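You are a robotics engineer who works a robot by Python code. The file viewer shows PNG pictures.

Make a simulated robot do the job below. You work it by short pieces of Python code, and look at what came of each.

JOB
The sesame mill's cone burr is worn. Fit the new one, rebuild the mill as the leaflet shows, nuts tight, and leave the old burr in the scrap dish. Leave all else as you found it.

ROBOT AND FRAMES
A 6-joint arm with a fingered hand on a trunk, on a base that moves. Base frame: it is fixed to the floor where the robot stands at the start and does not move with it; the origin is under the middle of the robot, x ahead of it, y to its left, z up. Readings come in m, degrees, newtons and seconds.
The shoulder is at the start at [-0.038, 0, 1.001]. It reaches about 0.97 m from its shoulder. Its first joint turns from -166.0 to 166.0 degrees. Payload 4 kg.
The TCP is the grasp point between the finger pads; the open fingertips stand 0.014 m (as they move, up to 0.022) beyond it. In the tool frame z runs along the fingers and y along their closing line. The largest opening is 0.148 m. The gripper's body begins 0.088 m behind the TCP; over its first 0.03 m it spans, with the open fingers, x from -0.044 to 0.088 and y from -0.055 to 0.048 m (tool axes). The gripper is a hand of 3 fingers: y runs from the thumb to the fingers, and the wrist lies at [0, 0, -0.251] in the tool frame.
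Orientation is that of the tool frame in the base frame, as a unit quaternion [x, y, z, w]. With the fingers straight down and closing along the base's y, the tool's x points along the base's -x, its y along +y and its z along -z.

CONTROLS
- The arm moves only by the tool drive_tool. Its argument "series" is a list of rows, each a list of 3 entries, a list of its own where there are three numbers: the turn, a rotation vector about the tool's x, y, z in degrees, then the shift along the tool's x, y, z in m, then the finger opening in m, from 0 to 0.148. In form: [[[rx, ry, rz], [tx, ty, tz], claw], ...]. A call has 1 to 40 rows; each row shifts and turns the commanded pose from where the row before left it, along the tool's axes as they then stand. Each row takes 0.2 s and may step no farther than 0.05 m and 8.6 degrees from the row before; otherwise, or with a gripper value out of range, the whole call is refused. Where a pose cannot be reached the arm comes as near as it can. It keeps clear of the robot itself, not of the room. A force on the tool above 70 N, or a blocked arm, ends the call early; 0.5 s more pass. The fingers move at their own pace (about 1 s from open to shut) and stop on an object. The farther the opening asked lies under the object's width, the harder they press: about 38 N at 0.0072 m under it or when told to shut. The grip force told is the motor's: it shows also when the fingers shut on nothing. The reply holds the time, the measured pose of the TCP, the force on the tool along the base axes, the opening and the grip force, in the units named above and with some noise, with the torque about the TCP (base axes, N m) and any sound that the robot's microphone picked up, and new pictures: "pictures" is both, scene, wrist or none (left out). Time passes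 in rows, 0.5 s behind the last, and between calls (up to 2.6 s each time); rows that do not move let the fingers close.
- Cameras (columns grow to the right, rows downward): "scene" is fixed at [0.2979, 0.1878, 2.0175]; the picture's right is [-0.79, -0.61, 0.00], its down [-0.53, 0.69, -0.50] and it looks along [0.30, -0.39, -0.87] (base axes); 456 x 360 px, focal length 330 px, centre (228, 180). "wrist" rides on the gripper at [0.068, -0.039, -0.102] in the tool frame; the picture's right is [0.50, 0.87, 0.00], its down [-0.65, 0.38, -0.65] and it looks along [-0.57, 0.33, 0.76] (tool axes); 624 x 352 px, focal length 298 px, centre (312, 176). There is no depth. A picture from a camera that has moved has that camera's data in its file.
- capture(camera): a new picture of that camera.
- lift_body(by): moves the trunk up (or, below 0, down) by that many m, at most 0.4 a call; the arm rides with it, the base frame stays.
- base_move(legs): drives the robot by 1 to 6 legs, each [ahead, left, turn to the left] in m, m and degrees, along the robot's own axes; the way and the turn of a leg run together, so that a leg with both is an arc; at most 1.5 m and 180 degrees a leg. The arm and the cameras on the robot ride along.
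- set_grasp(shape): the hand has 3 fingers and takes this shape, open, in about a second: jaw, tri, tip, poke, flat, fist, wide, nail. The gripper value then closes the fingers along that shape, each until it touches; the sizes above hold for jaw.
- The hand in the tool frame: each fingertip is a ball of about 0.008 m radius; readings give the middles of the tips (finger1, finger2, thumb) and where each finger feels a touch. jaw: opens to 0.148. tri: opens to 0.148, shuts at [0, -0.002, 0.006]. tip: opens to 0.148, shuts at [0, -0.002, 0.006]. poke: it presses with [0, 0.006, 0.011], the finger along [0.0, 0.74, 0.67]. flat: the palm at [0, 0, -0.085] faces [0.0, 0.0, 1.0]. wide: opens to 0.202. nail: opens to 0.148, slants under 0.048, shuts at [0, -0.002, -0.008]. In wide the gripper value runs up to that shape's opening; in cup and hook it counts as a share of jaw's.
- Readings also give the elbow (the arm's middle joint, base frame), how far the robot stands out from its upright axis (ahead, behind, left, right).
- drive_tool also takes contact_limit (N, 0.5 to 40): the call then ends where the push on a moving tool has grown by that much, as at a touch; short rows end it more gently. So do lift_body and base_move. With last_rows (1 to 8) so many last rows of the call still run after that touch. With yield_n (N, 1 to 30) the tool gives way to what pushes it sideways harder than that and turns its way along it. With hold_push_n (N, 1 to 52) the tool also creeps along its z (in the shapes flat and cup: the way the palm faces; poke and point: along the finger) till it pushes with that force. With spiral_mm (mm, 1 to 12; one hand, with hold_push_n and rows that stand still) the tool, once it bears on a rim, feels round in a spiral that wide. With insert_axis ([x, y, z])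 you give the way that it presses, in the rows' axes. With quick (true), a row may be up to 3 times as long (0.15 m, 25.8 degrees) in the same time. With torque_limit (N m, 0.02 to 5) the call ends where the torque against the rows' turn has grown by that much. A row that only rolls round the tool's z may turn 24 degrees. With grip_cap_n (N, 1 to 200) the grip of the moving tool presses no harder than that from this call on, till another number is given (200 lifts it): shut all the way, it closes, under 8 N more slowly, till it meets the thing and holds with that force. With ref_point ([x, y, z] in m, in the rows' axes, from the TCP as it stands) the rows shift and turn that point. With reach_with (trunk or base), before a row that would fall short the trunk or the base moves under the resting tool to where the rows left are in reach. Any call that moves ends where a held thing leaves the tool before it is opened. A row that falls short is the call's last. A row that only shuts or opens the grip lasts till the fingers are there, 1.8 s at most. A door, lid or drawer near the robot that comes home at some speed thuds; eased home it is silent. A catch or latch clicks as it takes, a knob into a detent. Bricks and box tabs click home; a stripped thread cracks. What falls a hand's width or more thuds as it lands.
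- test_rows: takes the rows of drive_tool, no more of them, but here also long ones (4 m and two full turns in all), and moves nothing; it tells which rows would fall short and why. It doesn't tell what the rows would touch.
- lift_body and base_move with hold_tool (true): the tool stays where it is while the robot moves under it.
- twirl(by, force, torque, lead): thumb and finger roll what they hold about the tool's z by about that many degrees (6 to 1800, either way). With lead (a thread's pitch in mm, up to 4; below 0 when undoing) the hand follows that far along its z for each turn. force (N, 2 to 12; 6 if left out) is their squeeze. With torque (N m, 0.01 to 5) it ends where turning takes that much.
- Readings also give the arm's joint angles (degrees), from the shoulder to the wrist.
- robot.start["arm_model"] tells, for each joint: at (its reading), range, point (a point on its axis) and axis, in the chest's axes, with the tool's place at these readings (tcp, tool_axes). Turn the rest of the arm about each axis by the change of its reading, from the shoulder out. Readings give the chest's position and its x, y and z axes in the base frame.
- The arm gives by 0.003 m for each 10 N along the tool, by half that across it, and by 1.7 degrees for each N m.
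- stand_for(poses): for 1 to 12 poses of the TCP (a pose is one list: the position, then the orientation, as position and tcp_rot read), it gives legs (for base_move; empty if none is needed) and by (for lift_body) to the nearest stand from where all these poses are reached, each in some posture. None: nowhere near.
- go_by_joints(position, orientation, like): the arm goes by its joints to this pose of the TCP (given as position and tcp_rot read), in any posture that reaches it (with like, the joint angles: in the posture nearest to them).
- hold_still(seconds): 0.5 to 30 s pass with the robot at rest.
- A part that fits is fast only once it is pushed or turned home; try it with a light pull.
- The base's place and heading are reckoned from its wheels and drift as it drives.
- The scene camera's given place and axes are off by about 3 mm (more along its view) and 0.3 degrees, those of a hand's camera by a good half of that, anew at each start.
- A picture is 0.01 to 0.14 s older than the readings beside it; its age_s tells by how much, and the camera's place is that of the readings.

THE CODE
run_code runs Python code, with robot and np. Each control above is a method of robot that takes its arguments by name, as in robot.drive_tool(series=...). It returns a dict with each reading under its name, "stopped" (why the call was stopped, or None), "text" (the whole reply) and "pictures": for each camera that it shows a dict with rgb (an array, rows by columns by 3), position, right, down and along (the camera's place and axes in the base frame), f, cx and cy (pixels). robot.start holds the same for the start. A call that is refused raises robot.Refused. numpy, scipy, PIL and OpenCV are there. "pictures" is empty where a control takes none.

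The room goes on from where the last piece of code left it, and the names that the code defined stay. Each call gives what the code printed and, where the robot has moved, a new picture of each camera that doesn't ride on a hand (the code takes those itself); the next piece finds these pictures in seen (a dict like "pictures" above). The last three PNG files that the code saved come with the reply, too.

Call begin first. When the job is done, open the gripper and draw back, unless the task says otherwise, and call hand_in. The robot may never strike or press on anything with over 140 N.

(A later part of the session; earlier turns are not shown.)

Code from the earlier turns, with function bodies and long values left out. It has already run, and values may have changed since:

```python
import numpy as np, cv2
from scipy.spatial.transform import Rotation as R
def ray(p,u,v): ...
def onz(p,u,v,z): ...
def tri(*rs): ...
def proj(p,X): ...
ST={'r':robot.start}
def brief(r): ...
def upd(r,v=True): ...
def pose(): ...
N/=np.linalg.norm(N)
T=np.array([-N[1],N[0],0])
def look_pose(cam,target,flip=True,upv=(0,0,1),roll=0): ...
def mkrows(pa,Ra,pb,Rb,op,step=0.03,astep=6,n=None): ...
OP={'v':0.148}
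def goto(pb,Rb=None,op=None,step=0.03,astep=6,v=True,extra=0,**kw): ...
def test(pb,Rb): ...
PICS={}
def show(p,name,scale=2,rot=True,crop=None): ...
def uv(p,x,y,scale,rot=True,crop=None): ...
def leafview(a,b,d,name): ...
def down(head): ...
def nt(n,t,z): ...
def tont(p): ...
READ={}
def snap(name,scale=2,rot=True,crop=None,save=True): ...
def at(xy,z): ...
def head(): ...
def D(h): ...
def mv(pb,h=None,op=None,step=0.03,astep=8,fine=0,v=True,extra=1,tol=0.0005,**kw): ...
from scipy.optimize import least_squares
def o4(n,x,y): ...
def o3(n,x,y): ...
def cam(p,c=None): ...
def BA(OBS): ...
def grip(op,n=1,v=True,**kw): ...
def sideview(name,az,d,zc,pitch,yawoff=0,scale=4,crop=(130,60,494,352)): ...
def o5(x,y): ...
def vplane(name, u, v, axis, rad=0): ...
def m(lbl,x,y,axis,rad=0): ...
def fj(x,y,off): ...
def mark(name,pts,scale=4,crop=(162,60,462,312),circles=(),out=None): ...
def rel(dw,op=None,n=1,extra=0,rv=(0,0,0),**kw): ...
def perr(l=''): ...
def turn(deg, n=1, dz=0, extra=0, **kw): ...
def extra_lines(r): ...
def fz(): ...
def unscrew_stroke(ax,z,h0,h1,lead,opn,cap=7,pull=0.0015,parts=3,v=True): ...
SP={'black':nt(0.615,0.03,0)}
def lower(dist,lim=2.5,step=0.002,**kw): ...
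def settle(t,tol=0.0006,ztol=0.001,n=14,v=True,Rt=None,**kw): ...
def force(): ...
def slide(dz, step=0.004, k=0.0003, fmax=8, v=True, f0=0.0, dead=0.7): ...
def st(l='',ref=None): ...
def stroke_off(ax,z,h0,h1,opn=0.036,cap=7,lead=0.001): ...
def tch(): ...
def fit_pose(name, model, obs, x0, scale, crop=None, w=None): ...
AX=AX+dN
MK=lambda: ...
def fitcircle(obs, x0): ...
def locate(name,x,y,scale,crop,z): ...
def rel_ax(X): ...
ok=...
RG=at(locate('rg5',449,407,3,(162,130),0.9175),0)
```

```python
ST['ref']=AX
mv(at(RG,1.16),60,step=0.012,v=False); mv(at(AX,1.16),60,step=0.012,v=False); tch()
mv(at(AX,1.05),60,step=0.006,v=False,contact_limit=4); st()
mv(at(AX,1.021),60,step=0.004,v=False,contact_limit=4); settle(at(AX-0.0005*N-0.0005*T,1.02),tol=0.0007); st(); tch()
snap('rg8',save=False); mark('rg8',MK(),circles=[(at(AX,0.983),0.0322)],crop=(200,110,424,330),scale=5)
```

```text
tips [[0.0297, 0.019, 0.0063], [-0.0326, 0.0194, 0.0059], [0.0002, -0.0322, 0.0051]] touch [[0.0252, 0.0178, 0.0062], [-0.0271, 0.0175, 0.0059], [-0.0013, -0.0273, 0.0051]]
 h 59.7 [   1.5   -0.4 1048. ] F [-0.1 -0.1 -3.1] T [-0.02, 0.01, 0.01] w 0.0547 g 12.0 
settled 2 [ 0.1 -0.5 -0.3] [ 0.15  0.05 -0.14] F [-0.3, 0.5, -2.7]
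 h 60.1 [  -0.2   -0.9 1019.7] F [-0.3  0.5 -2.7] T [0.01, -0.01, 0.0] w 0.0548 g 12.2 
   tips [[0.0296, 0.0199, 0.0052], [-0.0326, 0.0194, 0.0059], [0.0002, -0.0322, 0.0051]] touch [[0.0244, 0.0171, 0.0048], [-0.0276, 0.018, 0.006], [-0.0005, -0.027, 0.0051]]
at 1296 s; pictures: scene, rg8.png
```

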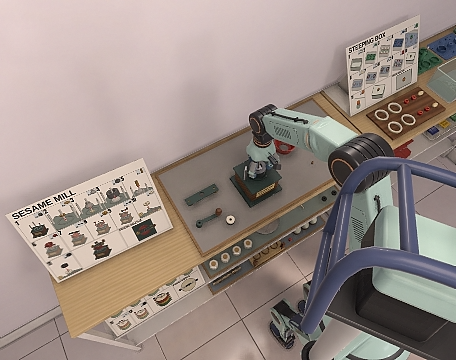

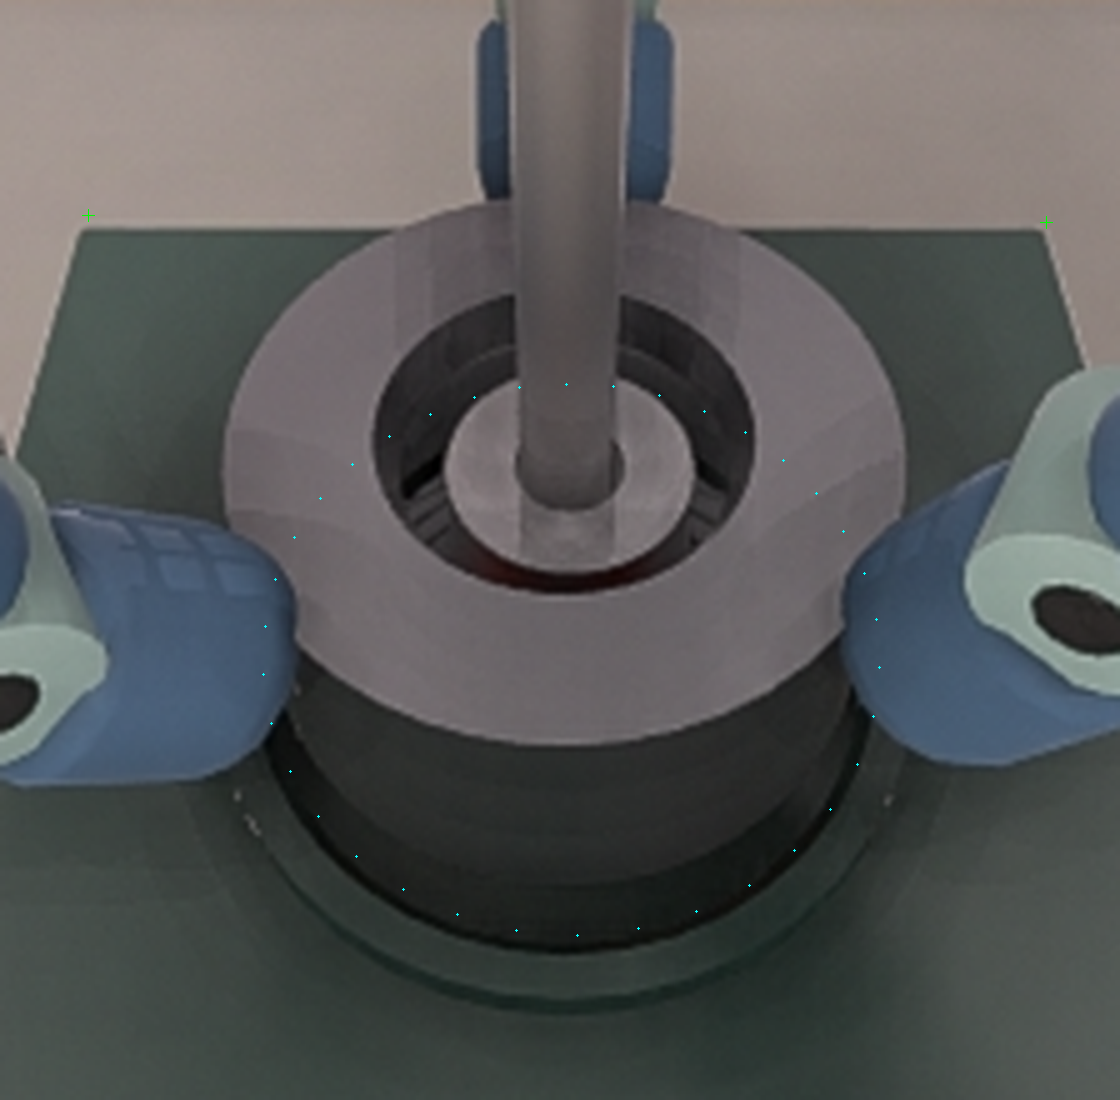

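```python
cr=(200,110)
rb=locate('rg8',570,886,5,cr,0.9887); se=locate('rg8',568,954,5,cr,0.983)
print(rel_ax(rb),rel_ax(se))
dn=(tont(se)[0]+0.0322)-(tont(rb)[0]+0.030); print('dn mm',dn*1000)
rel(np.clip(dn,-0.002,0.002)*N,extra=2); st()
lower(0.013,lim=3.5,step=0.001); upd(robot.hold_still(seconds=0.5),False); st(); tch()
snap('rg9',save=False); mark('rg9',MK(),circles=[(at(AX,1.006),0.03)],crop=(200,110,424,330),scale=4)
```

```text
[-29.9   0.3 988.7] [-33.9   0.5 983. ]
dn mm -1.8392718617977755
 h 60.2 [  -0.8   -2.3 1019.8] F [ 0.3 -0.1 -2.3] T [0.0, 0.02, 0.03] w 0.0548 g 11.9 
lower h 60.2 [  -2.1   -2.5 1009.8] F [-0.9 -0.3 -2. ] T [-0.02, 0.0, -0.02] w 0.0547 g 11.9 ['stopped in row 13: the force on the tool changed by as much as was ask']
 h 60.2 [  -2.1   -2.5 1009.8] F [-0.5  0.1 -1.9] T [0.04, 0.0, 0.04] w 0.0547 g 12.2 
   tips [[0.0296, 0.0199, 0.0052], [-0.0326, 0.0194, 0.0059], [0.0002, -0.0322, 0.0051]] touch [[0.0249, 0.0173, 0.0053], [-0.0278, 0.0183, 0.0056], [-0.0012, -0.0263, 0.0056]]
at 1301 s; pictures: scene, rg9.png
```

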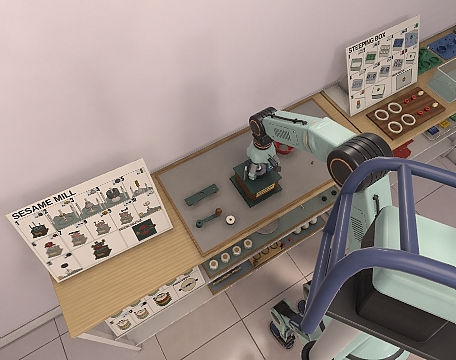

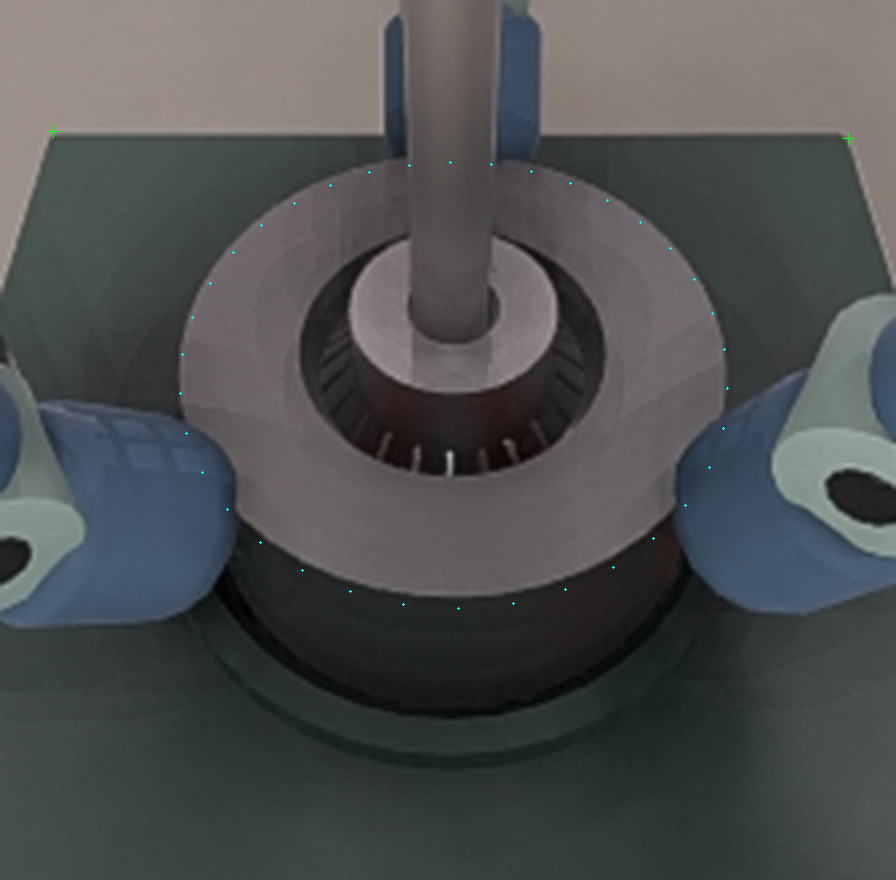

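```python
grip(0.0,2,v=False,grip_cap_n=3); grip(0.0,2,v=False,grip_cap_n=1); st()
grip(0.076,3,v=False); st()
snap('rg10',save=False); mark('rg10',MK(),circles=[(at(AX,1.006),0.03)],crop=(200,110,424,330),scale=4)
mv(at(AX,1.15),60,step=0.012,v=False)
SL=at(locate('sl5',464,584,3,(162,60),0.937),0); print(tont(SL),tont(SP['sleeve']))
ST['ref']=SL
mv(at(SL,1.15),60,op=0.038,v=False); mv(at(SL,0.97),60,v=False,step=0.02); settle(at(SL,0.965),tol=0.001,ztol=0.002)
mv(at(SL,0.9205),60,step=0.004,contact_limit=2.5,v=False); settle(at(SL,0.9205),tol=0.0007); st(); tch()
snap('sl6',save=False); mark('sl6',[at(SL,0.937)],circles=[(at(SL,0.937),0.009),(at(SL,0.8895),0.009)],crop=(212,110,412,300),scale=4)
```

```text
h 60.2 [  -2.3   -3.  1010.3] F [0.6 0.2 0.5] T [0.01, -0.03, 0.04] w 0.0561 g 1.4 
 h 60.1 [  -2.3   -3.  1009.4] F [0.3 0.1 0.7] T [0.0, -0.01, -0.02] w 0.0752 g 0.2 
[ 0.6341 -0.4785  0.    ] [ 0.6352 -0.4781  0.9206]
settled 2 [0.1 0.5 1.4] [ 0.1  -0.05 -0.25] F [0.8, -0.3, 0.2]
settled 3 [-0.5  0.6  1.1] [-0.21  0.1  -0.14] F [-0.5, -0.1, 0.7]
 h 60.1 [ -0.7   0.4 921.6] F [-0.5 -0.1  0.7] T [0.0, 0.01, -0.04] w 0.0385 g 0.1 
   tips [[0.0219, 0.0141, 0.0058], [-0.0229, 0.015, 0.0061], [-0.0004, -0.0268, 0.0064]] touch None
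at 1318 s; pictures: scene, rg10.png, sl6.png
```

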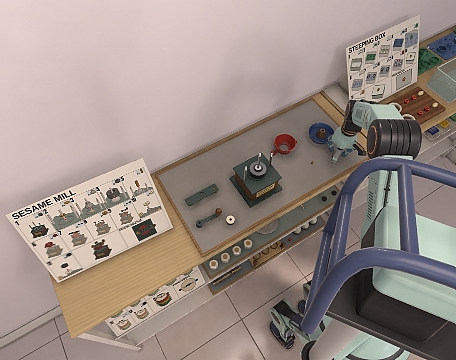

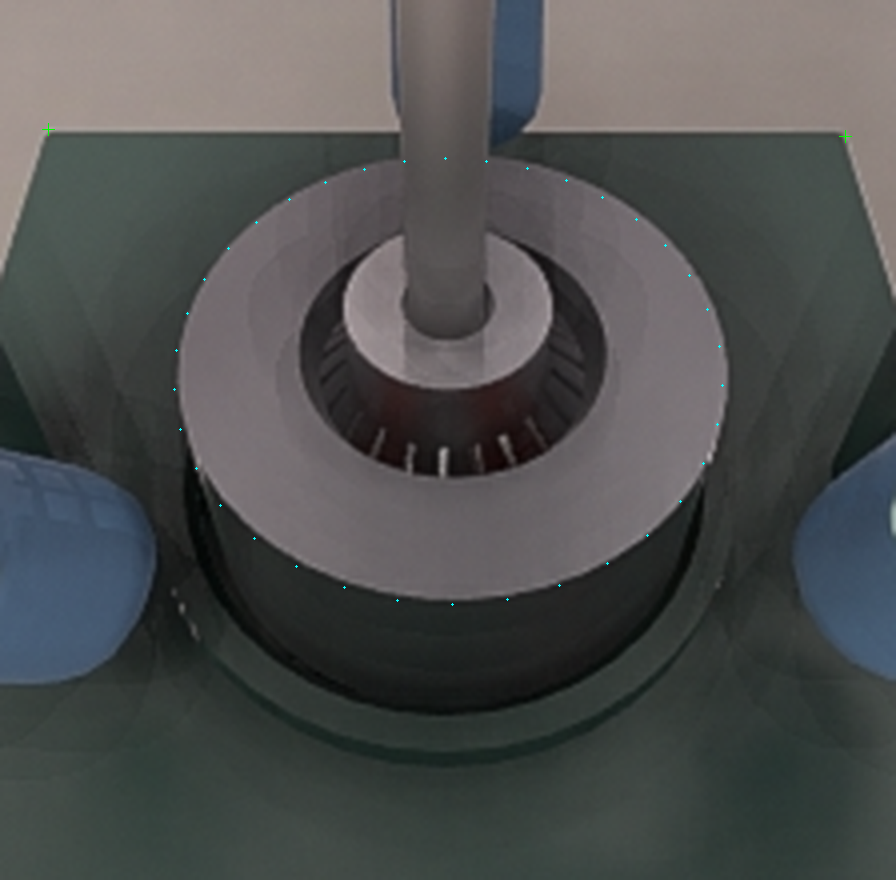

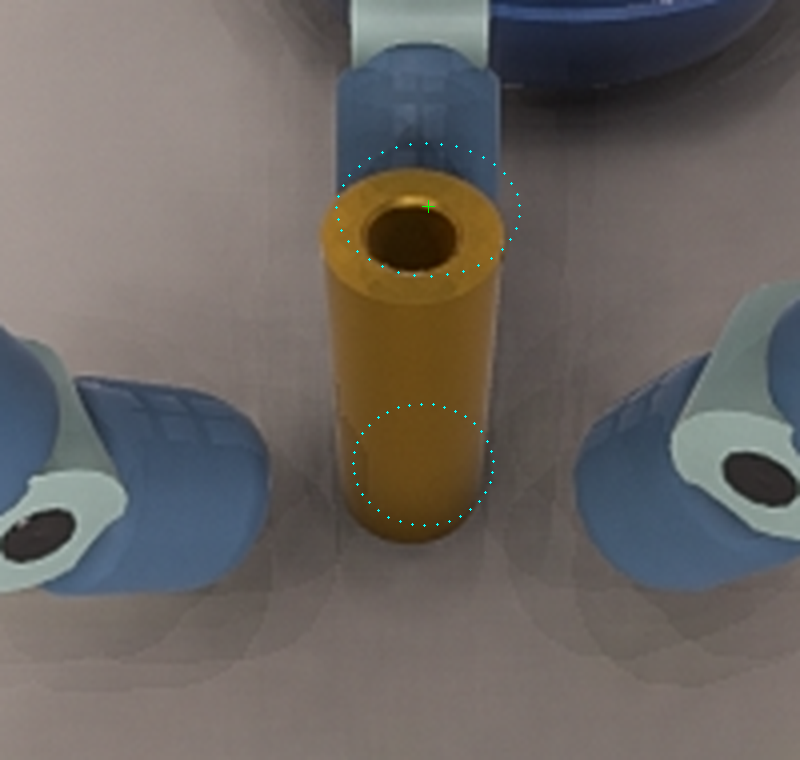

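```python
grip(0.0,6,v=False,grip_cap_n=7); st(); tch()
snap('sl7',save=False)
mv(at(SL,0.94),60,step=0.004,v=False,extra=3); st()
ST['ref']=AX
mv(at(SL,1.165),60,step=0.015,v=False); mv(at(AX,1.165),60,step=0.02,v=False)
tq=AX+0.0005*T
mv(at(tq,1.141),60,step=0.005,v=False); settle(at(tq,1.141),tol=0.0006); st(); tch()
snap('sl8',save=False); mark('sl8',MK(),circles=[(at(AX,1.0135),0.011)],crop=(200,140,424,352),scale=5)
show(PICS['sl7'],'sl7',5,True,(262,140,362,260))
```

```text
h 60.1 [ -0.7   0.4 921.4] F [ 0.  -0.2 -0. ] T [0.0, 0.0, 0.0] w 0.0124 g 4.9 
   tips [[0.0134, 0.0088, 0.0059], [-0.0132, 0.0089, 0.0051], [0.0, -0.0128, 0.006]] touch [[0.0078, 0.0056, 0.0066], [-0.0077, 0.007, 0.007], [0.0012, -0.0067, 0.0065]]
 h 60.1 [  1.8  -1.7 939. ] F [ 0.2  0.2 -0.7] T [0.03, 0.04, -0.05] w 0.0131 g 7.1 
settled 6 [ 0.1  0.4 -0.4] [-0.15 -0.05  0.11] F [-0.1, -0.8, -1.1]
 h 59.9 [  -0.1    0.9 1140.6] F [-0.1 -0.8 -1.1] T [0.02, 0.02, -0.02] w 0.0123 g 7.2 
   tips [[0.014, 0.0082, 0.0062], [-0.0133, 0.008, 0.0052], [-0.0007, -0.012, 0.0063]] touch [[0.0084, 0.0055, 0.0069], [-0.0077, 0.0065, 0.006], [0.0012, -0.0057, 0.0069]]
at 1336 s; pictures: scene, sl8.png, sl7.png
```

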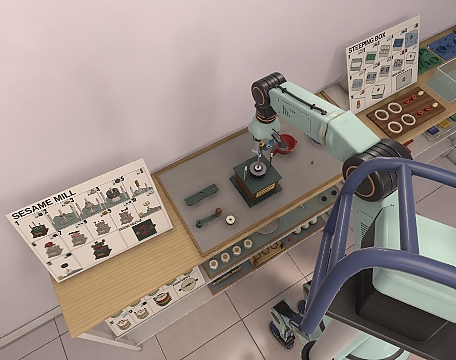

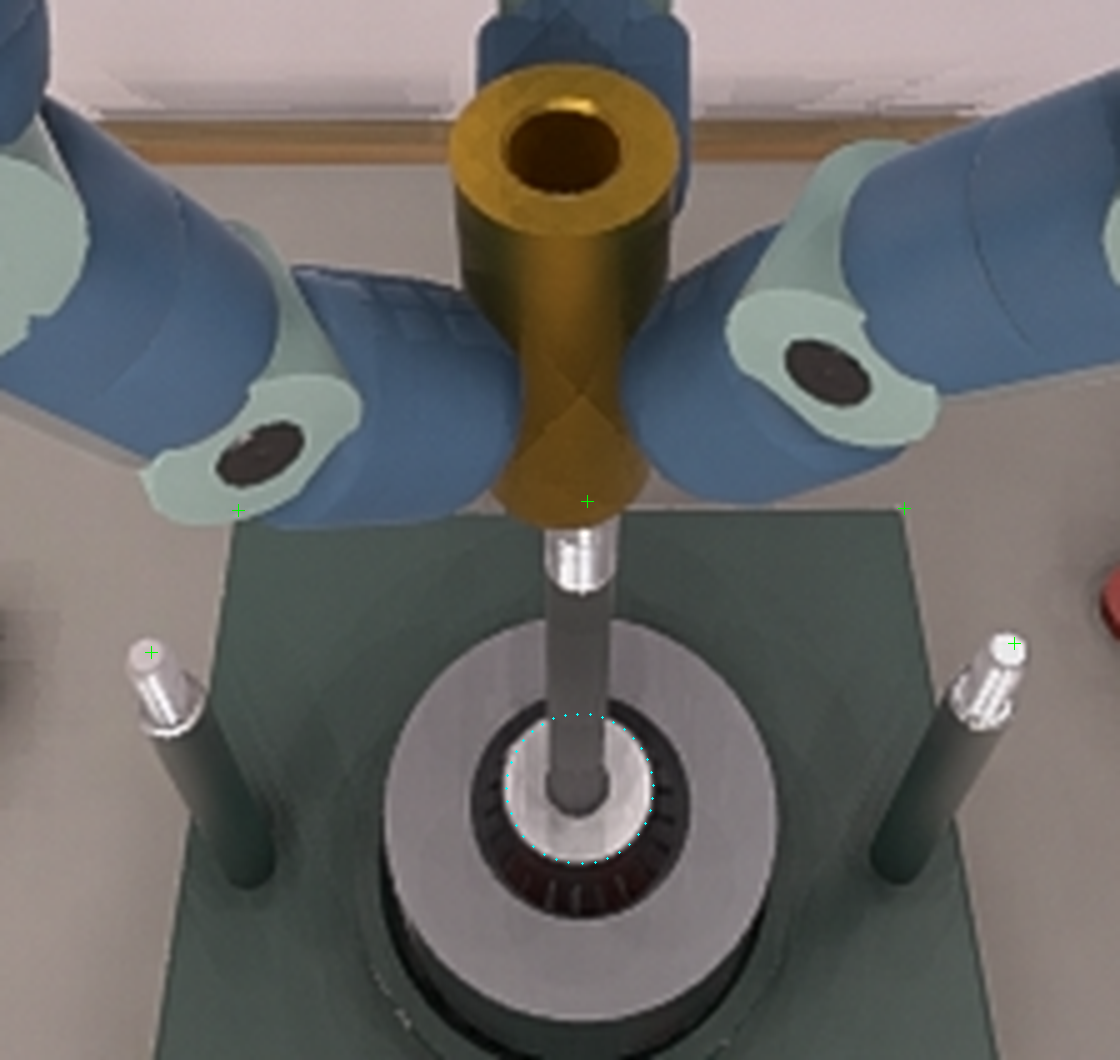

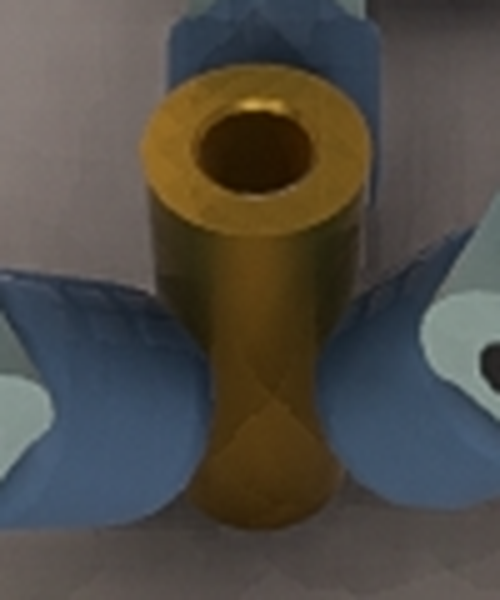

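```python
cr=(200,140); zt=pose()[0][2]
a=locate('sl8',147,655,5,cr,1.063);b=locate('sl8',1009,648,5,cr,1.063)
bot=locate('sl8',570,528,5,cr,zt-0.0325)+0.009*N; top=locate('sl8',564,146,5,cr,zt+0.0148)
print('studs',rel_ax(a),rel_ax(b),'bottom',rel_ax(bot),'top',rel_ax(top))
d=at((a+b)/2-bot,0); print(tont(d)*1000)
rel(d*0.9+[0,0,-0.003],extra=2); st()
lower(0.018,lim=2,step=0.001); upd(robot.hold_still(seconds=0.5),False); st(); tch()
snap('sl9',save=False); mark('sl9',MK(),circles=[(at(AX,1.0135),0.011)],crop=(200,140,424,352),scale=4)
```

```text
studs [  -0.4   54.4 1063. ] [  -0.7  -53.2 1063. ] bottom [   1.5    2.  1108.1] top [   0.5    2.6 1155.4]
[-2.0768 -1.4027  0.    ]
 h 59.9 [  -2.    -0.3 1136.4] F [ 0.7 -0.5 -0.9] T [0.0, 0.0, 0.01] w 0.0123 g 6.9 
lower h 59.9 [  -1.7   -1.  1118.9] F [-0.2 -1.  -0.6] T [-0.01, 0.03, 0.01] w 0.012 g 7.1 
 h 59.9 [  -1.7   -1.  1118.9] F [-0.5  0.  -0.8] T [0.01, 0.02, 0.02] w 0.012 g 7.1 
   tips [[0.014, 0.0082, 0.0062], [-0.0133, 0.008, 0.0052], [-0.0007, -0.012, 0.0063]] touch [[0.0077, 0.0043, 0.0055], [-0.0084, 0.007, 0.0066], [0.0009, -0.0059, 0.0062]]
at 1341 s; pictures: scene, sl9.png
```

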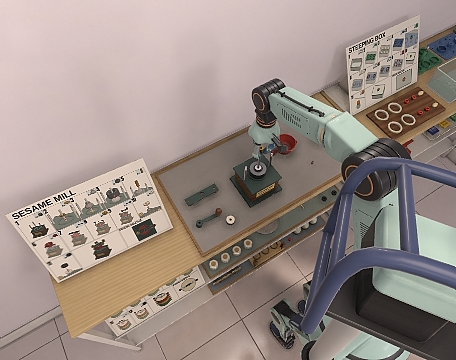

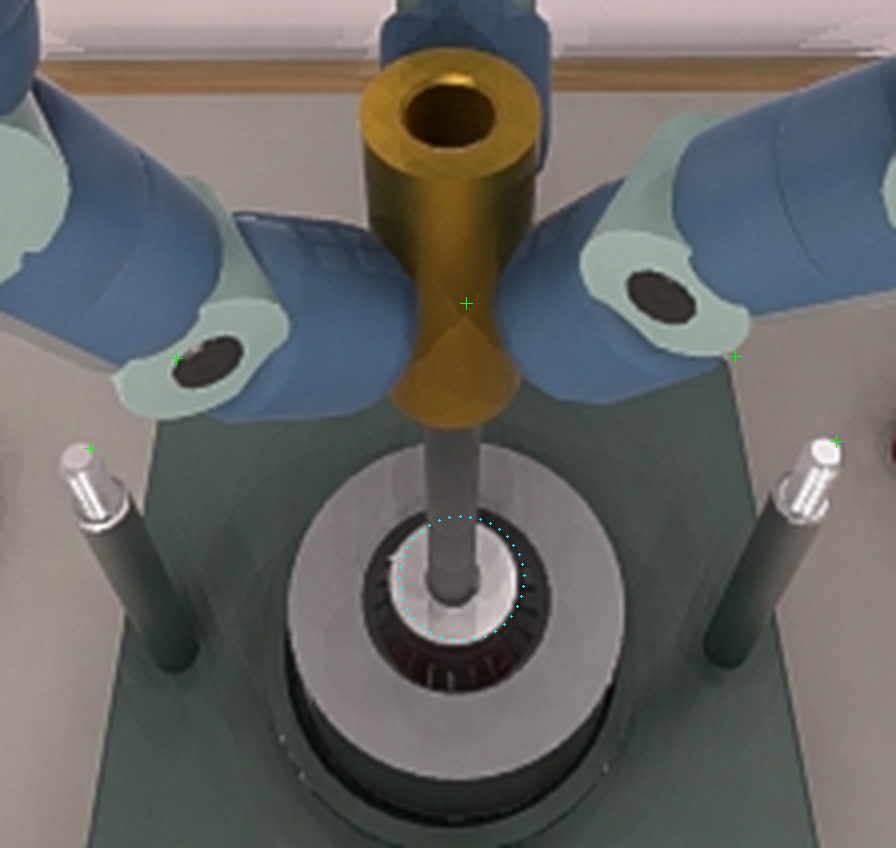

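```python
ok=slide(1.052-pose()[0][2],step=0.006,k=0.0004,fmax=3.5,f0=-0.7,dead=0.5,v=False); st(); print(ok)
if ok:
    lower(0.010,lim=2.2,step=0.001); upd(robot.hold_still(seconds=0.5),False); st(); tch()
    if pose()[0][2]<1.049:
        grip(0.036,3,v=False)
        mv(at(AX,1.085),60,step=0.008,v=False,extra=3)
        snap('sl10',save=False); mark('sl10',MK(),circles=[(at(AX,1.0615),0.009)],crop=(180,130,444,352),scale=3.5)
        mv(at(AX,1.15),60,step=0.015,v=False)
        r=upd(robot.set_grasp(shape='tri'),False); OP['v']=0.148
        HP=at(SP['hopper'],0)
        mv(at(HP,1.15),60,op=0.11,v=False); mv(at(HP,0.975),60,v=False,step=0.02,extra=5)
        snap('hp6',5,crop=(180,160,444,352))
```

```text
h 59.9 [  -2.8   -1.2 1051.9] F [ 0.2 -0.1 -1. ] T [-0.02, 0.03, -0.02] w 0.0135 g 7.2 
True
lower h 59.9 [   0.5   -1.6 1046. ] F [-0.8  2.2  0.1] T [-0.01, -0.01, 0.03] w 0.0127 g 7.6 ['stopped in row 8: the force on the tool changed by as much as was aske']
 h 59.9 [   0.5   -1.6 1046. ] F [-0.6  1.7 -0.1] T [-0.01, 0.03, 0.03] w 0.0127 g 7.0 
   tips [[0.0139, 0.0074, 0.0062], [-0.0124, 0.0075, 0.0069], [0.0006, -0.0115, 0.0051]] touch [[0.0087, 0.0053, 0.0059], [-0.0067, 0.007, 0.0052], [0.0022, -0.0059, 0.0049]]
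at 1365 s; pictures: scene, sl10.png, hp6.png
```

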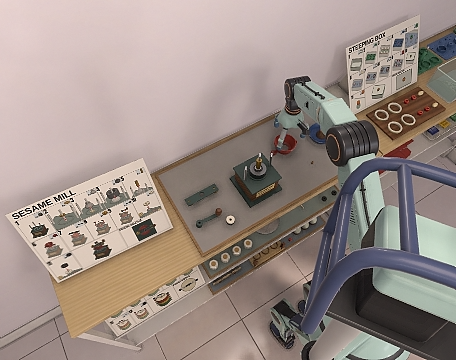

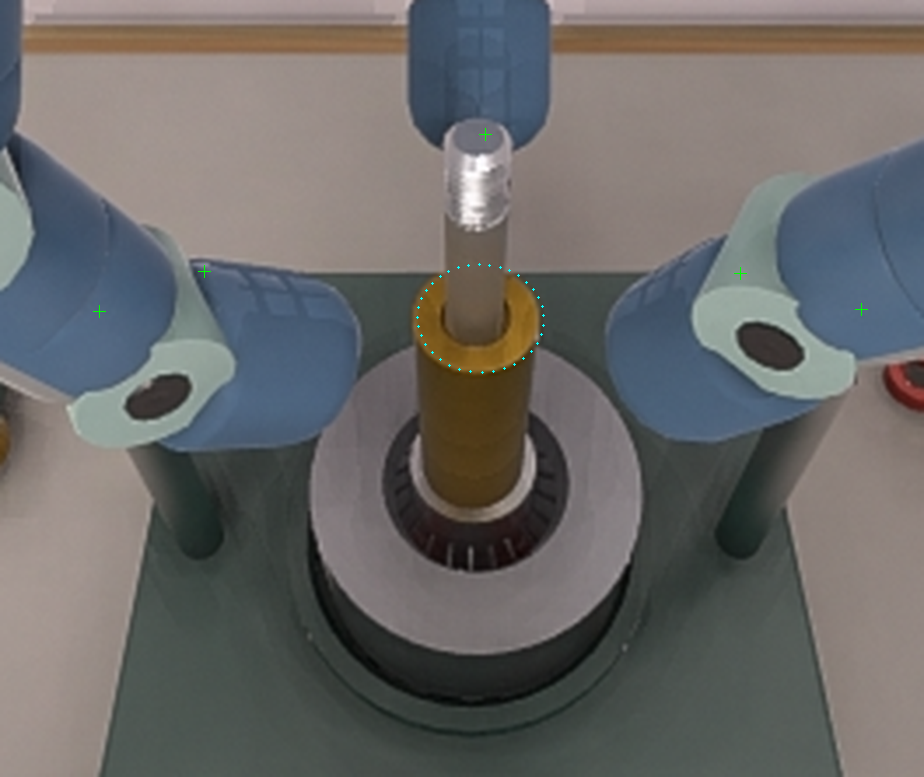

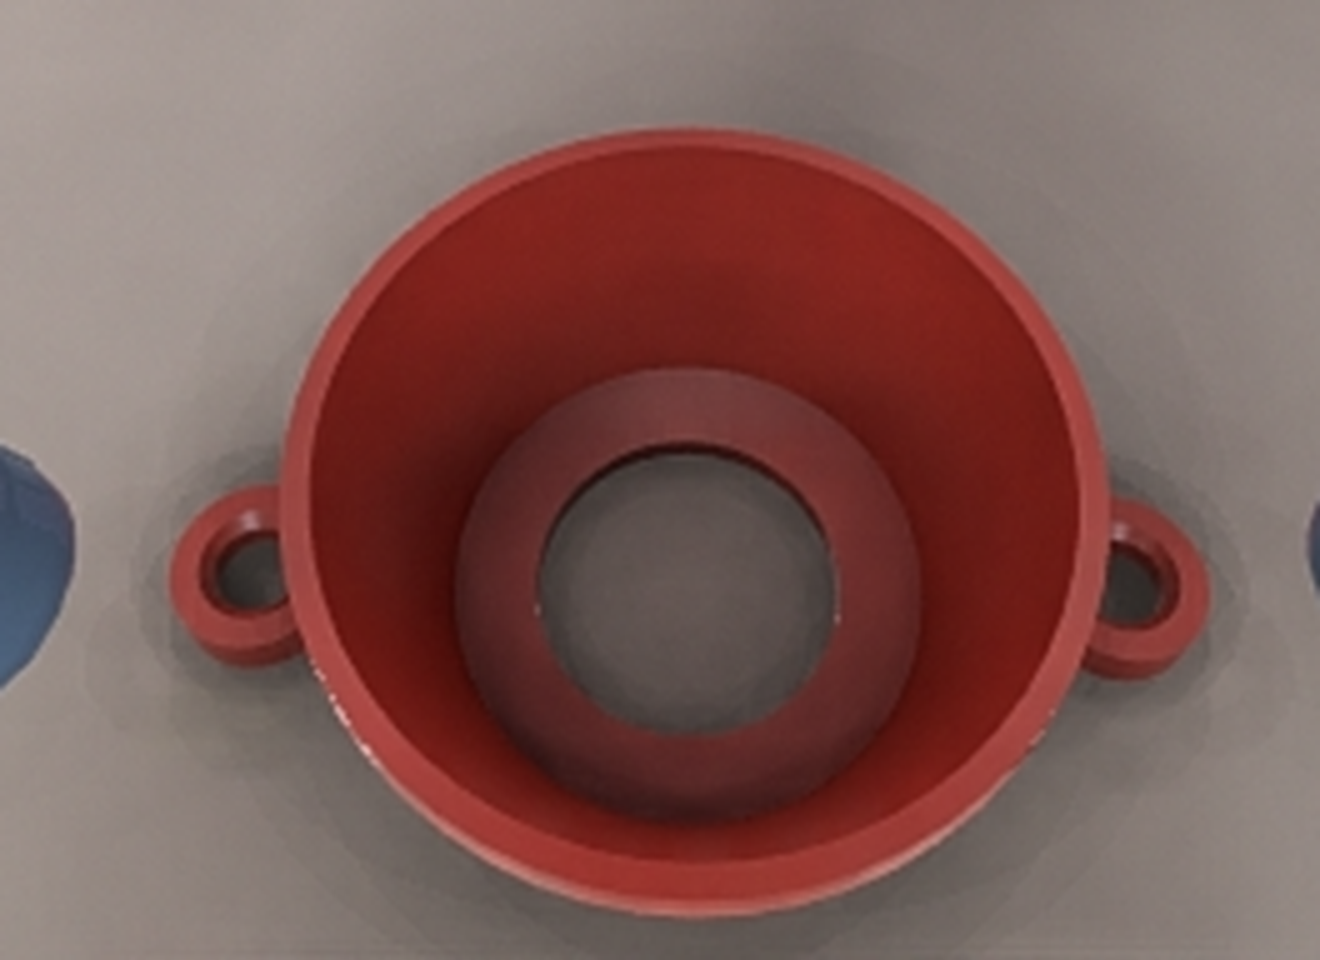

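```python
cr=(180,160)
for z in [0.894,0.896,0.898]:
    a=locate('hp6',252,564,5,cr,z);b=locate('hp6',1128,577,5,cr,z)
    d=tont(a-b);print(z,np.linalg.norm(a-b),tont((a+b)/2),'yaw',np.degrees(np.arctan2(-d[0],d[1])))
a=locate('hp6',252,564,5,cr,0.896);b=locate('hp6',1128,577,5,cr,0.896);d=tont(a-b)
HP=at((a+b)/2,0); hyaw=np.degrees(np.arctan2(-d[0],d[1]))
ST['ref']=HP
mv(at(HP,0.9235),60+hyaw,step=0.005,contact_limit=3,v=False); settle(at(HP,0.9235),tol=0.0007); st(); tch()
snap('hp7',4,crop=(162,100,462,352))
grip(0.0,7,v=False,grip_cap_n=8); st(); tch()
mv(at(HP,0.94),60+hyaw,step=0.004,v=False,extra=4); st(); tch()
snap('hp8',4,crop=(162,100,462,352))
```

```text
0.894 0.11027813921917115 [ 0.7835 -0.3323  0.894 ] yaw -1.0636217374637242
0.896 0.10906875077993144 [ 0.7827 -0.3323  0.896 ] yaw -1.063621737463738
0.898 0.10785936234069171 [ 0.7819 -0.3322  0.898 ] yaw -1.063621737463701
settled 4 [ 0.5 -0.  -0.8] [ 0.16 -0.2  -0.03] F [0.6, -0.3, -0.5]
 h 59.0 [  0.5   0.1 922.7] F [ 0.6 -0.3 -0.5] T [0.01, 0.0, -0.02] w 0.1106 g 0.2 
   tips [[0.055, 0.0311, 0.007], [-0.0538, 0.0307, 0.006], [-0.0001, -0.0632, 0.0063]] touch None
 h 59.0 [  0.6   0.1 922.2] F [0.1 0.  0.1] T [0.05, 0.01, -0.02] w 0.0786 g 7.9 
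   tips [[0.0398, 0.0213, 0.0057], [-0.038, 0.021, 0.0056], [-0.0007, -0.0499, 0.0057]] touch [[0.0347, 0.0202, 0.0037], [-0.0344, 0.0189, 0.0034], [-0.0011, -0.0467, -0.0048]]
 h 59.1 [ -0.7  -1.2 942.2] F [ 0.  -0.2 -1.1] T [-0.04, 0.01, -0.01] w 0.0784 g 8.2 
   tips [[0.0391, 0.0224, 0.0061], [-0.0382, 0.0223, 0.0057], [-0.0007, -0.0499, 0.0057]] touch [[0.0346, 0.0205, 0.0044], [-0.0341, 0.0196, 0.0044], [-0.0004, -0.0467, -0.0052]]
at 1376 s; pictures: scene, hp7.png, hp8.png
```

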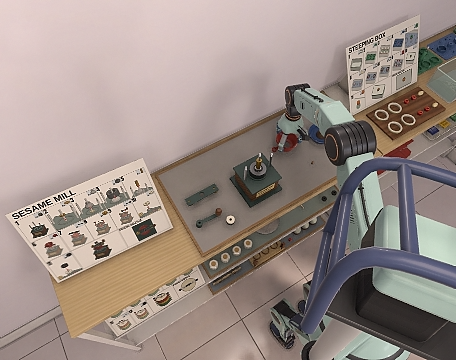

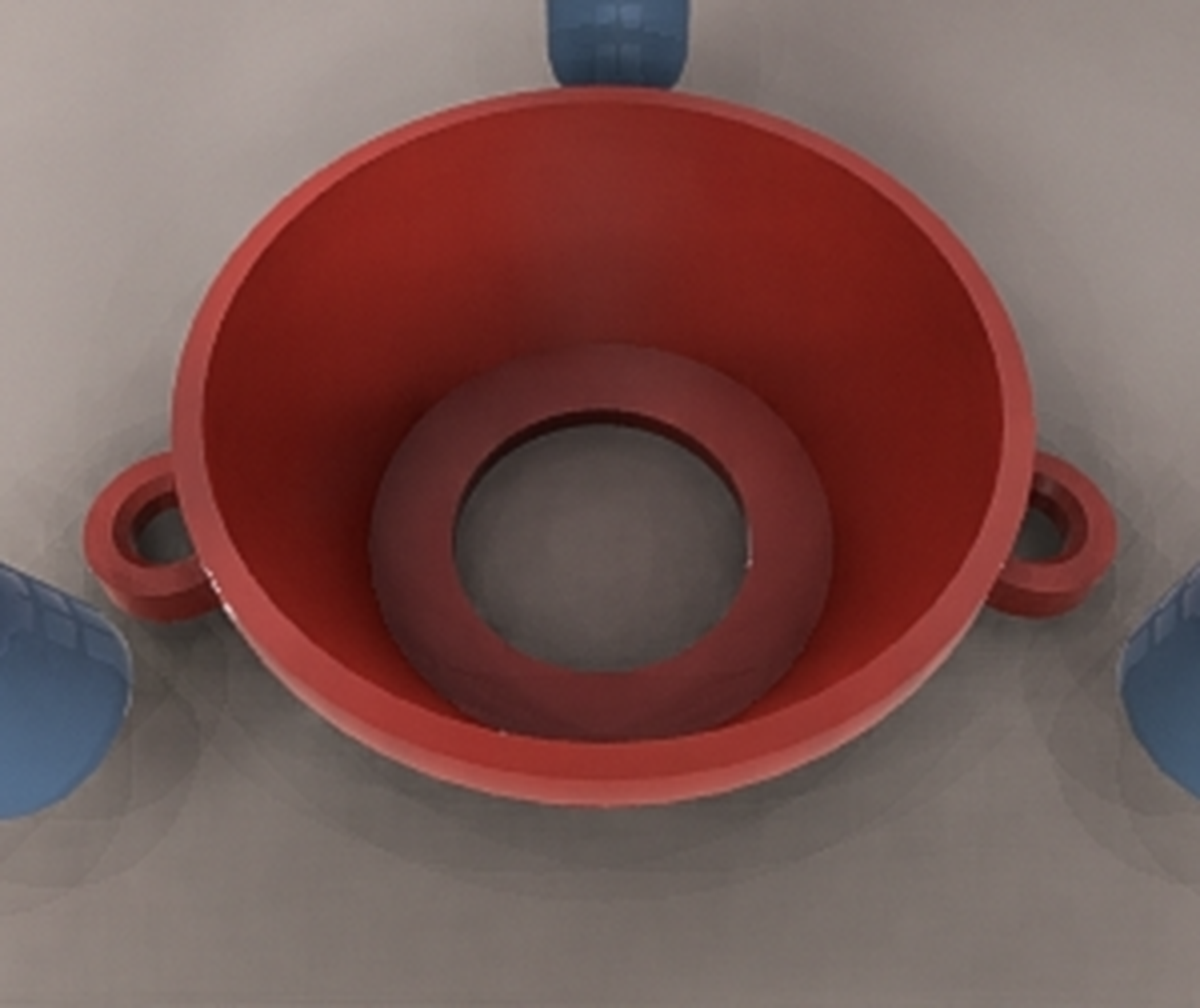

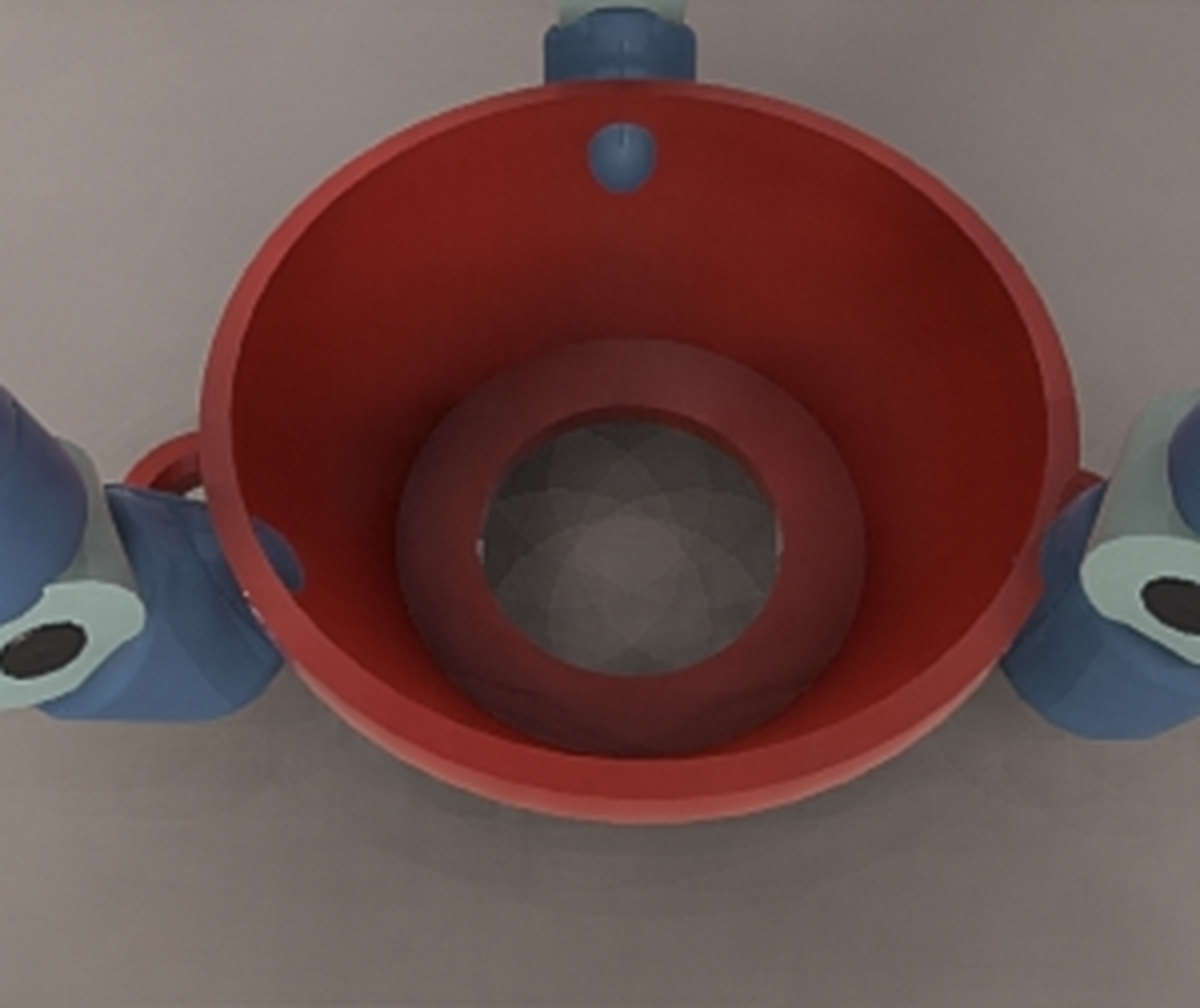

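```python
B3=np.stack([N,T,[0,0,1]],1)
def circ_res(name,pts,c,nrm,rad,scale,crop):
    q=cam(name);out=[]
    for x,y in pts:
        o,d=ray(q,*uv(PICS[name],x,y,scale,True,crop)); X=o+d*((c-o)@nrm)/(d@nrm); out.append(np.linalg.norm(X-c)-rad)
    return out
H7=dict(rim=[(204,410),(1003,420),(604,101),(604,742)],hole=[(451,540),(751,542),(602,408),(602,672)],floor=[(370,545),(833,545),(602,343)],
        earL=[(84,540),(90,515),(115,478),(140,460),(172,452),(160,593)],earR=[(1045,452),(1080,468),(1105,496),(1117,532),(1045,590)])
H8=dict(rim=[(232,410),(1048,432),(635,95),(643,757)],hole=[(479,540),(782,545),(630,405),(632,676)],floor=[(397,540),(865,548),(630,338)],
        earL=[(126,484),(150,452),(175,438),(200,432)],earR=[(1080,469),(1100,479)])
def hop_res(name,H,c,Rr,g,scale=4,crop=(162,100)):
    nz=Rr.apply([0,0,1]);res=[]
    res+=circ_res(name,H['rim'],c+nz*g[0],nz,g[1],scale,crop)
    res+=circ_res(name,H['hole'],c+nz*g[2],nz,g[3],scale,crop)
    res+=circ_res(name,H['floor'],c+nz*g[2],nz,g[4],scale,crop)
    res+=circ_res(name,H['earL'],c+Rr.apply(0.054*T),nz,g[5],scale,crop)
    res+=circ_res(name,H['earR'],c-Rr.apply(0.054*T),nz,g[5],scale,crop)
    return np.array(res)*1000
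s=least_squares(lambda x:hop_res('hp7',H7,x[:3],R.from_euler('z',x[3]),x[4:]),np.r_[at(HP,0.897),0,0.033,0.042,-0.004,0.018,0.028,0.0102],x_scale=0.001)
G=s.x[4:];print('geom',G,'c',tont(s.x[:3]-READ['hp7']['position'])*1000,'yaw',np.degrees(s.x[3]),np.abs(s.fun).max())
def fit_hop(name,H,c0,**kw):
    s=least_squares(lambda x:np.r_[hop_res(name,H,x[:3],R.from_rotvec(B3@x[3:]),G,**kw),x[3:5]*2],np.r_[c0,0,0,0],x_scale=[.001]*3+[.01]*3)
    print('c rel TCP',(tont(s.x[:3]-READ[name]['position'])*1000).round(1),'rot',np.degrees(s.x[3:]).round(1),'res',np.abs(s.fun).max().round(2)); return s.x
x8=fit_hop('hp8',H8,at(HP,0.917)); print(head())
```

```text
geom [ 0.0328  0.0409 -0.0025  0.0189  0.0295  0.0103] c [ -0.3718   2.531  -25.8236] yaw -0.8991959293537222 0.6197319570387279
c rel TCP [ -0.8  -1.7 -27.3] rot [ 0.4 -1.5 -4.1] res 0.65
59.11702776221
at 1376 s; pictures: none, as the robot has not moved
```

```python
ST['ref']=AX
tq=AX+0.0005*N+0.0018*T
mv(at(HP,1.165),59,step=0.015,v=False); mv(at(tq,1.165),63,step=0.02,v=False)
mv(at(tq,1.108),63,step=0.006,v=False,contact_limit=3); settle(at(tq,1.106),tol=0.0007); st(); tch()
snap('hp9',save=False); mark('hp9',MK(),circles=[(at(AX,1.0615),0.009)],crop=(162,100,462,352),scale=4)
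```

```text
settled 4 [-0.2  0.7  0.5] [ 0.05  0.1  -0.17] F [-0.3, -0.2, -1.2]
 h 63.2 [   0.     2.4 1106.5] F [-0.3 -0.2 -1.2] T [0.02, 0.02, 0.01] w 0.0784 g 7.8 
   tips [[0.0388, 0.0222, 0.006], [-0.0382, 0.0223, 0.0057], [-0.0007, -0.0499, 0.0057]] touch [[0.0335, 0.0213, 0.0038], [-0.0327, 0.0204, 0.0038], [-0.0014, -0.0454, -0.0039]]
at 1389 s; pictures: scene, hp9.png
```

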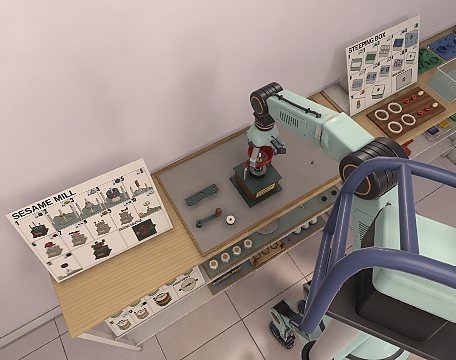

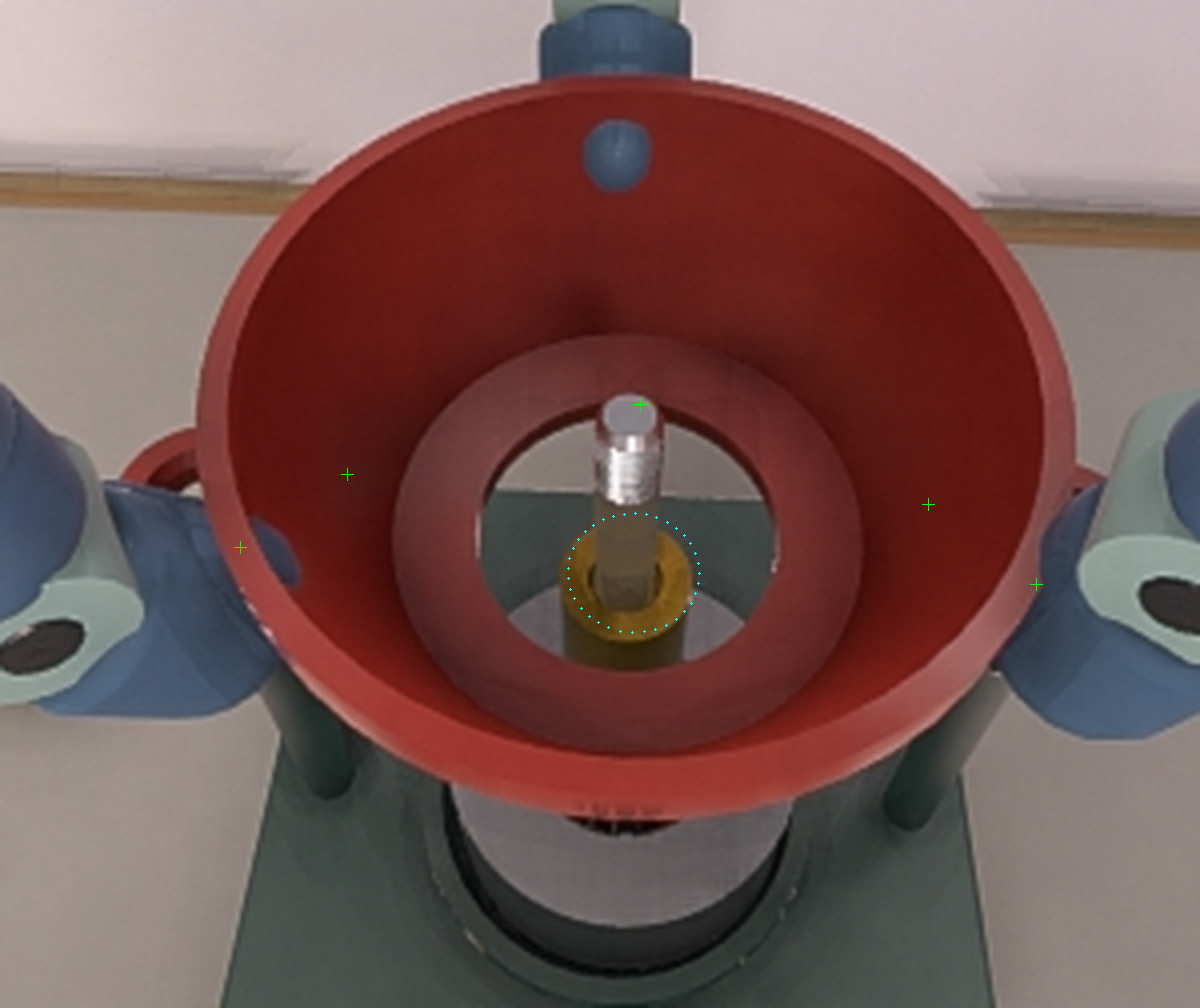

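```python
H9=dict(rim=[(228,410),(1044,430),(630,91),(639,753)],hole=[(476,538),(778,543),(628,673)],floor=[(393,538),(862,546),(627,334)],earL=[(120,481),(145,449),(170,434),(196,428)],earR=[(1076,465),(1098,477)])
x9=fit_hop('hp9',H9,at(AX,1.079))
sh=locate('hp9',629,415,4,(162,100),1.10); print('shaft',rel_ax(sh),'hopper',rel_ax(x9[:3]))
d=at(sh-x9[:3],0)
rel(d*0.8+[0,0,-0.002],extra=2); st()
lower(0.018,lim=2.5,step=0.001); upd(robot.hold_still(seconds=0.5),False); st(); tch()
snap('hp10',save=False); mark('hp10',MK(),circles=[(at(AX,1.0615),0.009)],crop=(162,100,462,352),scale=3)
```

```text
c rel TCP [ -2.   -1.3 -26.8] rot [ 0.5 -1.7  0.3] res 0.6
shaft [  -1.6    1.2 1100. ] hopper [  -2.     1.  1079.7]
 h 63.2 [   0.2    3.  1103.6] F [-0.3  0.1 -1.6] T [0.01, 0.0, 0.02] w 0.0784 g 7.9 
lower h 63.2 [   0.8    1.8 1086.7] F [-0.8  0.5 -0.4] T [0.02, 0.0, 0.0] w 0.0784 g 8.1 
 h 63.2 [   0.7    1.8 1086.8] F [ 0.1  0.1 -0.6] T [0.03, 0.0, 0.02] w 0.0784 g 7.9 
   tips [[0.0388, 0.0222, 0.006], [-0.0382, 0.0223, 0.0057], [-0.0007, -0.0499, 0.0057]] touch [[0.0338, 0.0206, 0.0042], [-0.0336, 0.0202, 0.0034], [-0.0015, -0.0465, -0.005]]
at 1394 s; pictures: scene, hp10.png
```

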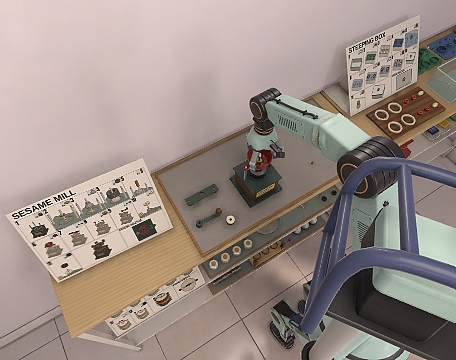

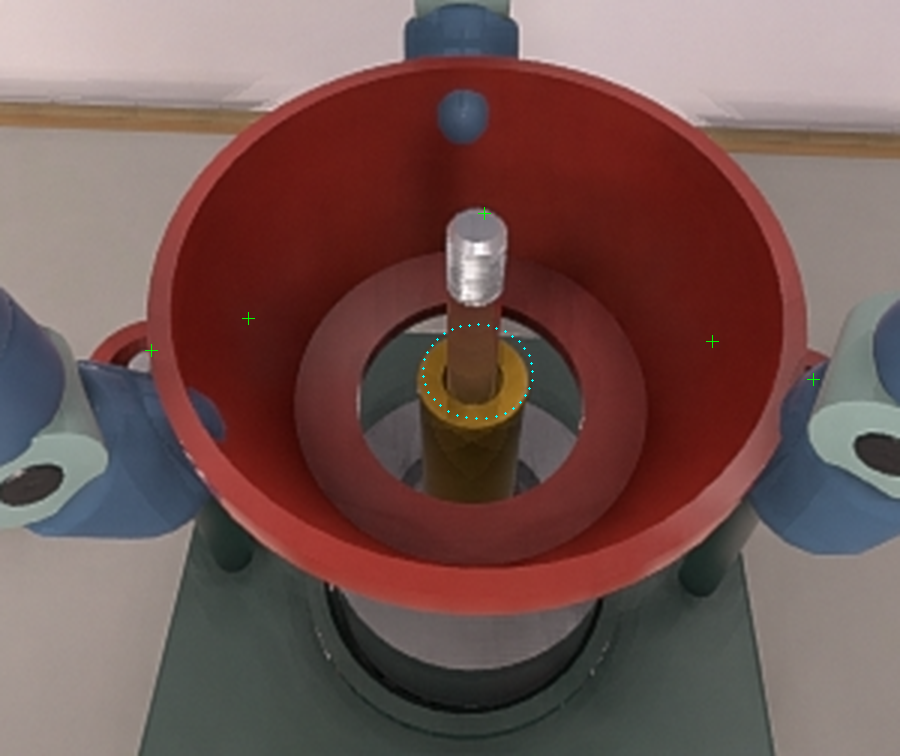

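```python
rel(-0.0007*N+[0,0,-0.002],extra=3); st()
ok=slide(-0.016,step=0.002,k=0.0004,fmax=3,f0=-1.25,dead=0.5); print(ok); tch()
snap('hp11',save=False); mark('hp11',MK(),circles=[(at(AX,1.0615),0.009)],crop=(130,100,494,352),scale=3)
```

```text
h 63.2 [  -0.4    1.3 1082.7] F [-0.1 -0.1 -1.5] T [0.0, 0.02, 0.0] w 0.0784 g 8.1 
  slide h 63.2 [  -1.3    1.8 1081.8] F [ 0.3  0.  -1.1] T [0.0, -0.04, -0.01] w 0.0784 g 8.2 
  slide h 63.2 [  -1.5    2.  1080.8] F [-0.   0.  -1.3] T [0.0, 0.01, 0.03] w 0.0784 g 7.9 
  slide h 63.2 [  -1.5    2.3 1079. ] F [ 0.3 -0.4 -1. ] T [0.0, 0.01, -0.01] w 0.0782 g 7.4 
  slide h 63.2 [   0.     1.5 1076.5] F [ 0.3  0.1 -1.1] T [0.01, 0.02, -0.03] w 0.0783 g 8.1 
  slide h 63.2 [  -1.7    2.3 1074.3] F [ 0.8  0.2 -0.8] T [-0.01, 0.01, 0.03] w 0.0783 g 8.3 
  slide h 63.2 [   0.5    3.4 1071.2] F [ 0.  -0.1 -0.9] T [-0.01, 0.0, 0.01] w 0.0784 g 7.8 
  slide h 63.2 [   0.1    2.4 1070.2] F [-0.2 -0.1 -1.1] T [-0.01, 0.0, 0.0] w 0.0784 g 8.2 
  slide h 63.2 [   0.6    3.  1066.8] F [-0.  -0.1 -1.2] T [-0.02, -0.01, 0.03] w 0.0784 g 8.0 
True
   tips [[0.0394, 0.0232, 0.0049], [-0.0384, 0.0221, 0.006], [-0.0007, -0.0499, 0.0057]] touch [[0.0337, 0.0215, 0.0042], [-0.034, 0.0197, 0.0049], [-0.0017, -0.0465, -0.005]]
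at 1402 s; pictures: scene, hp11.png
```

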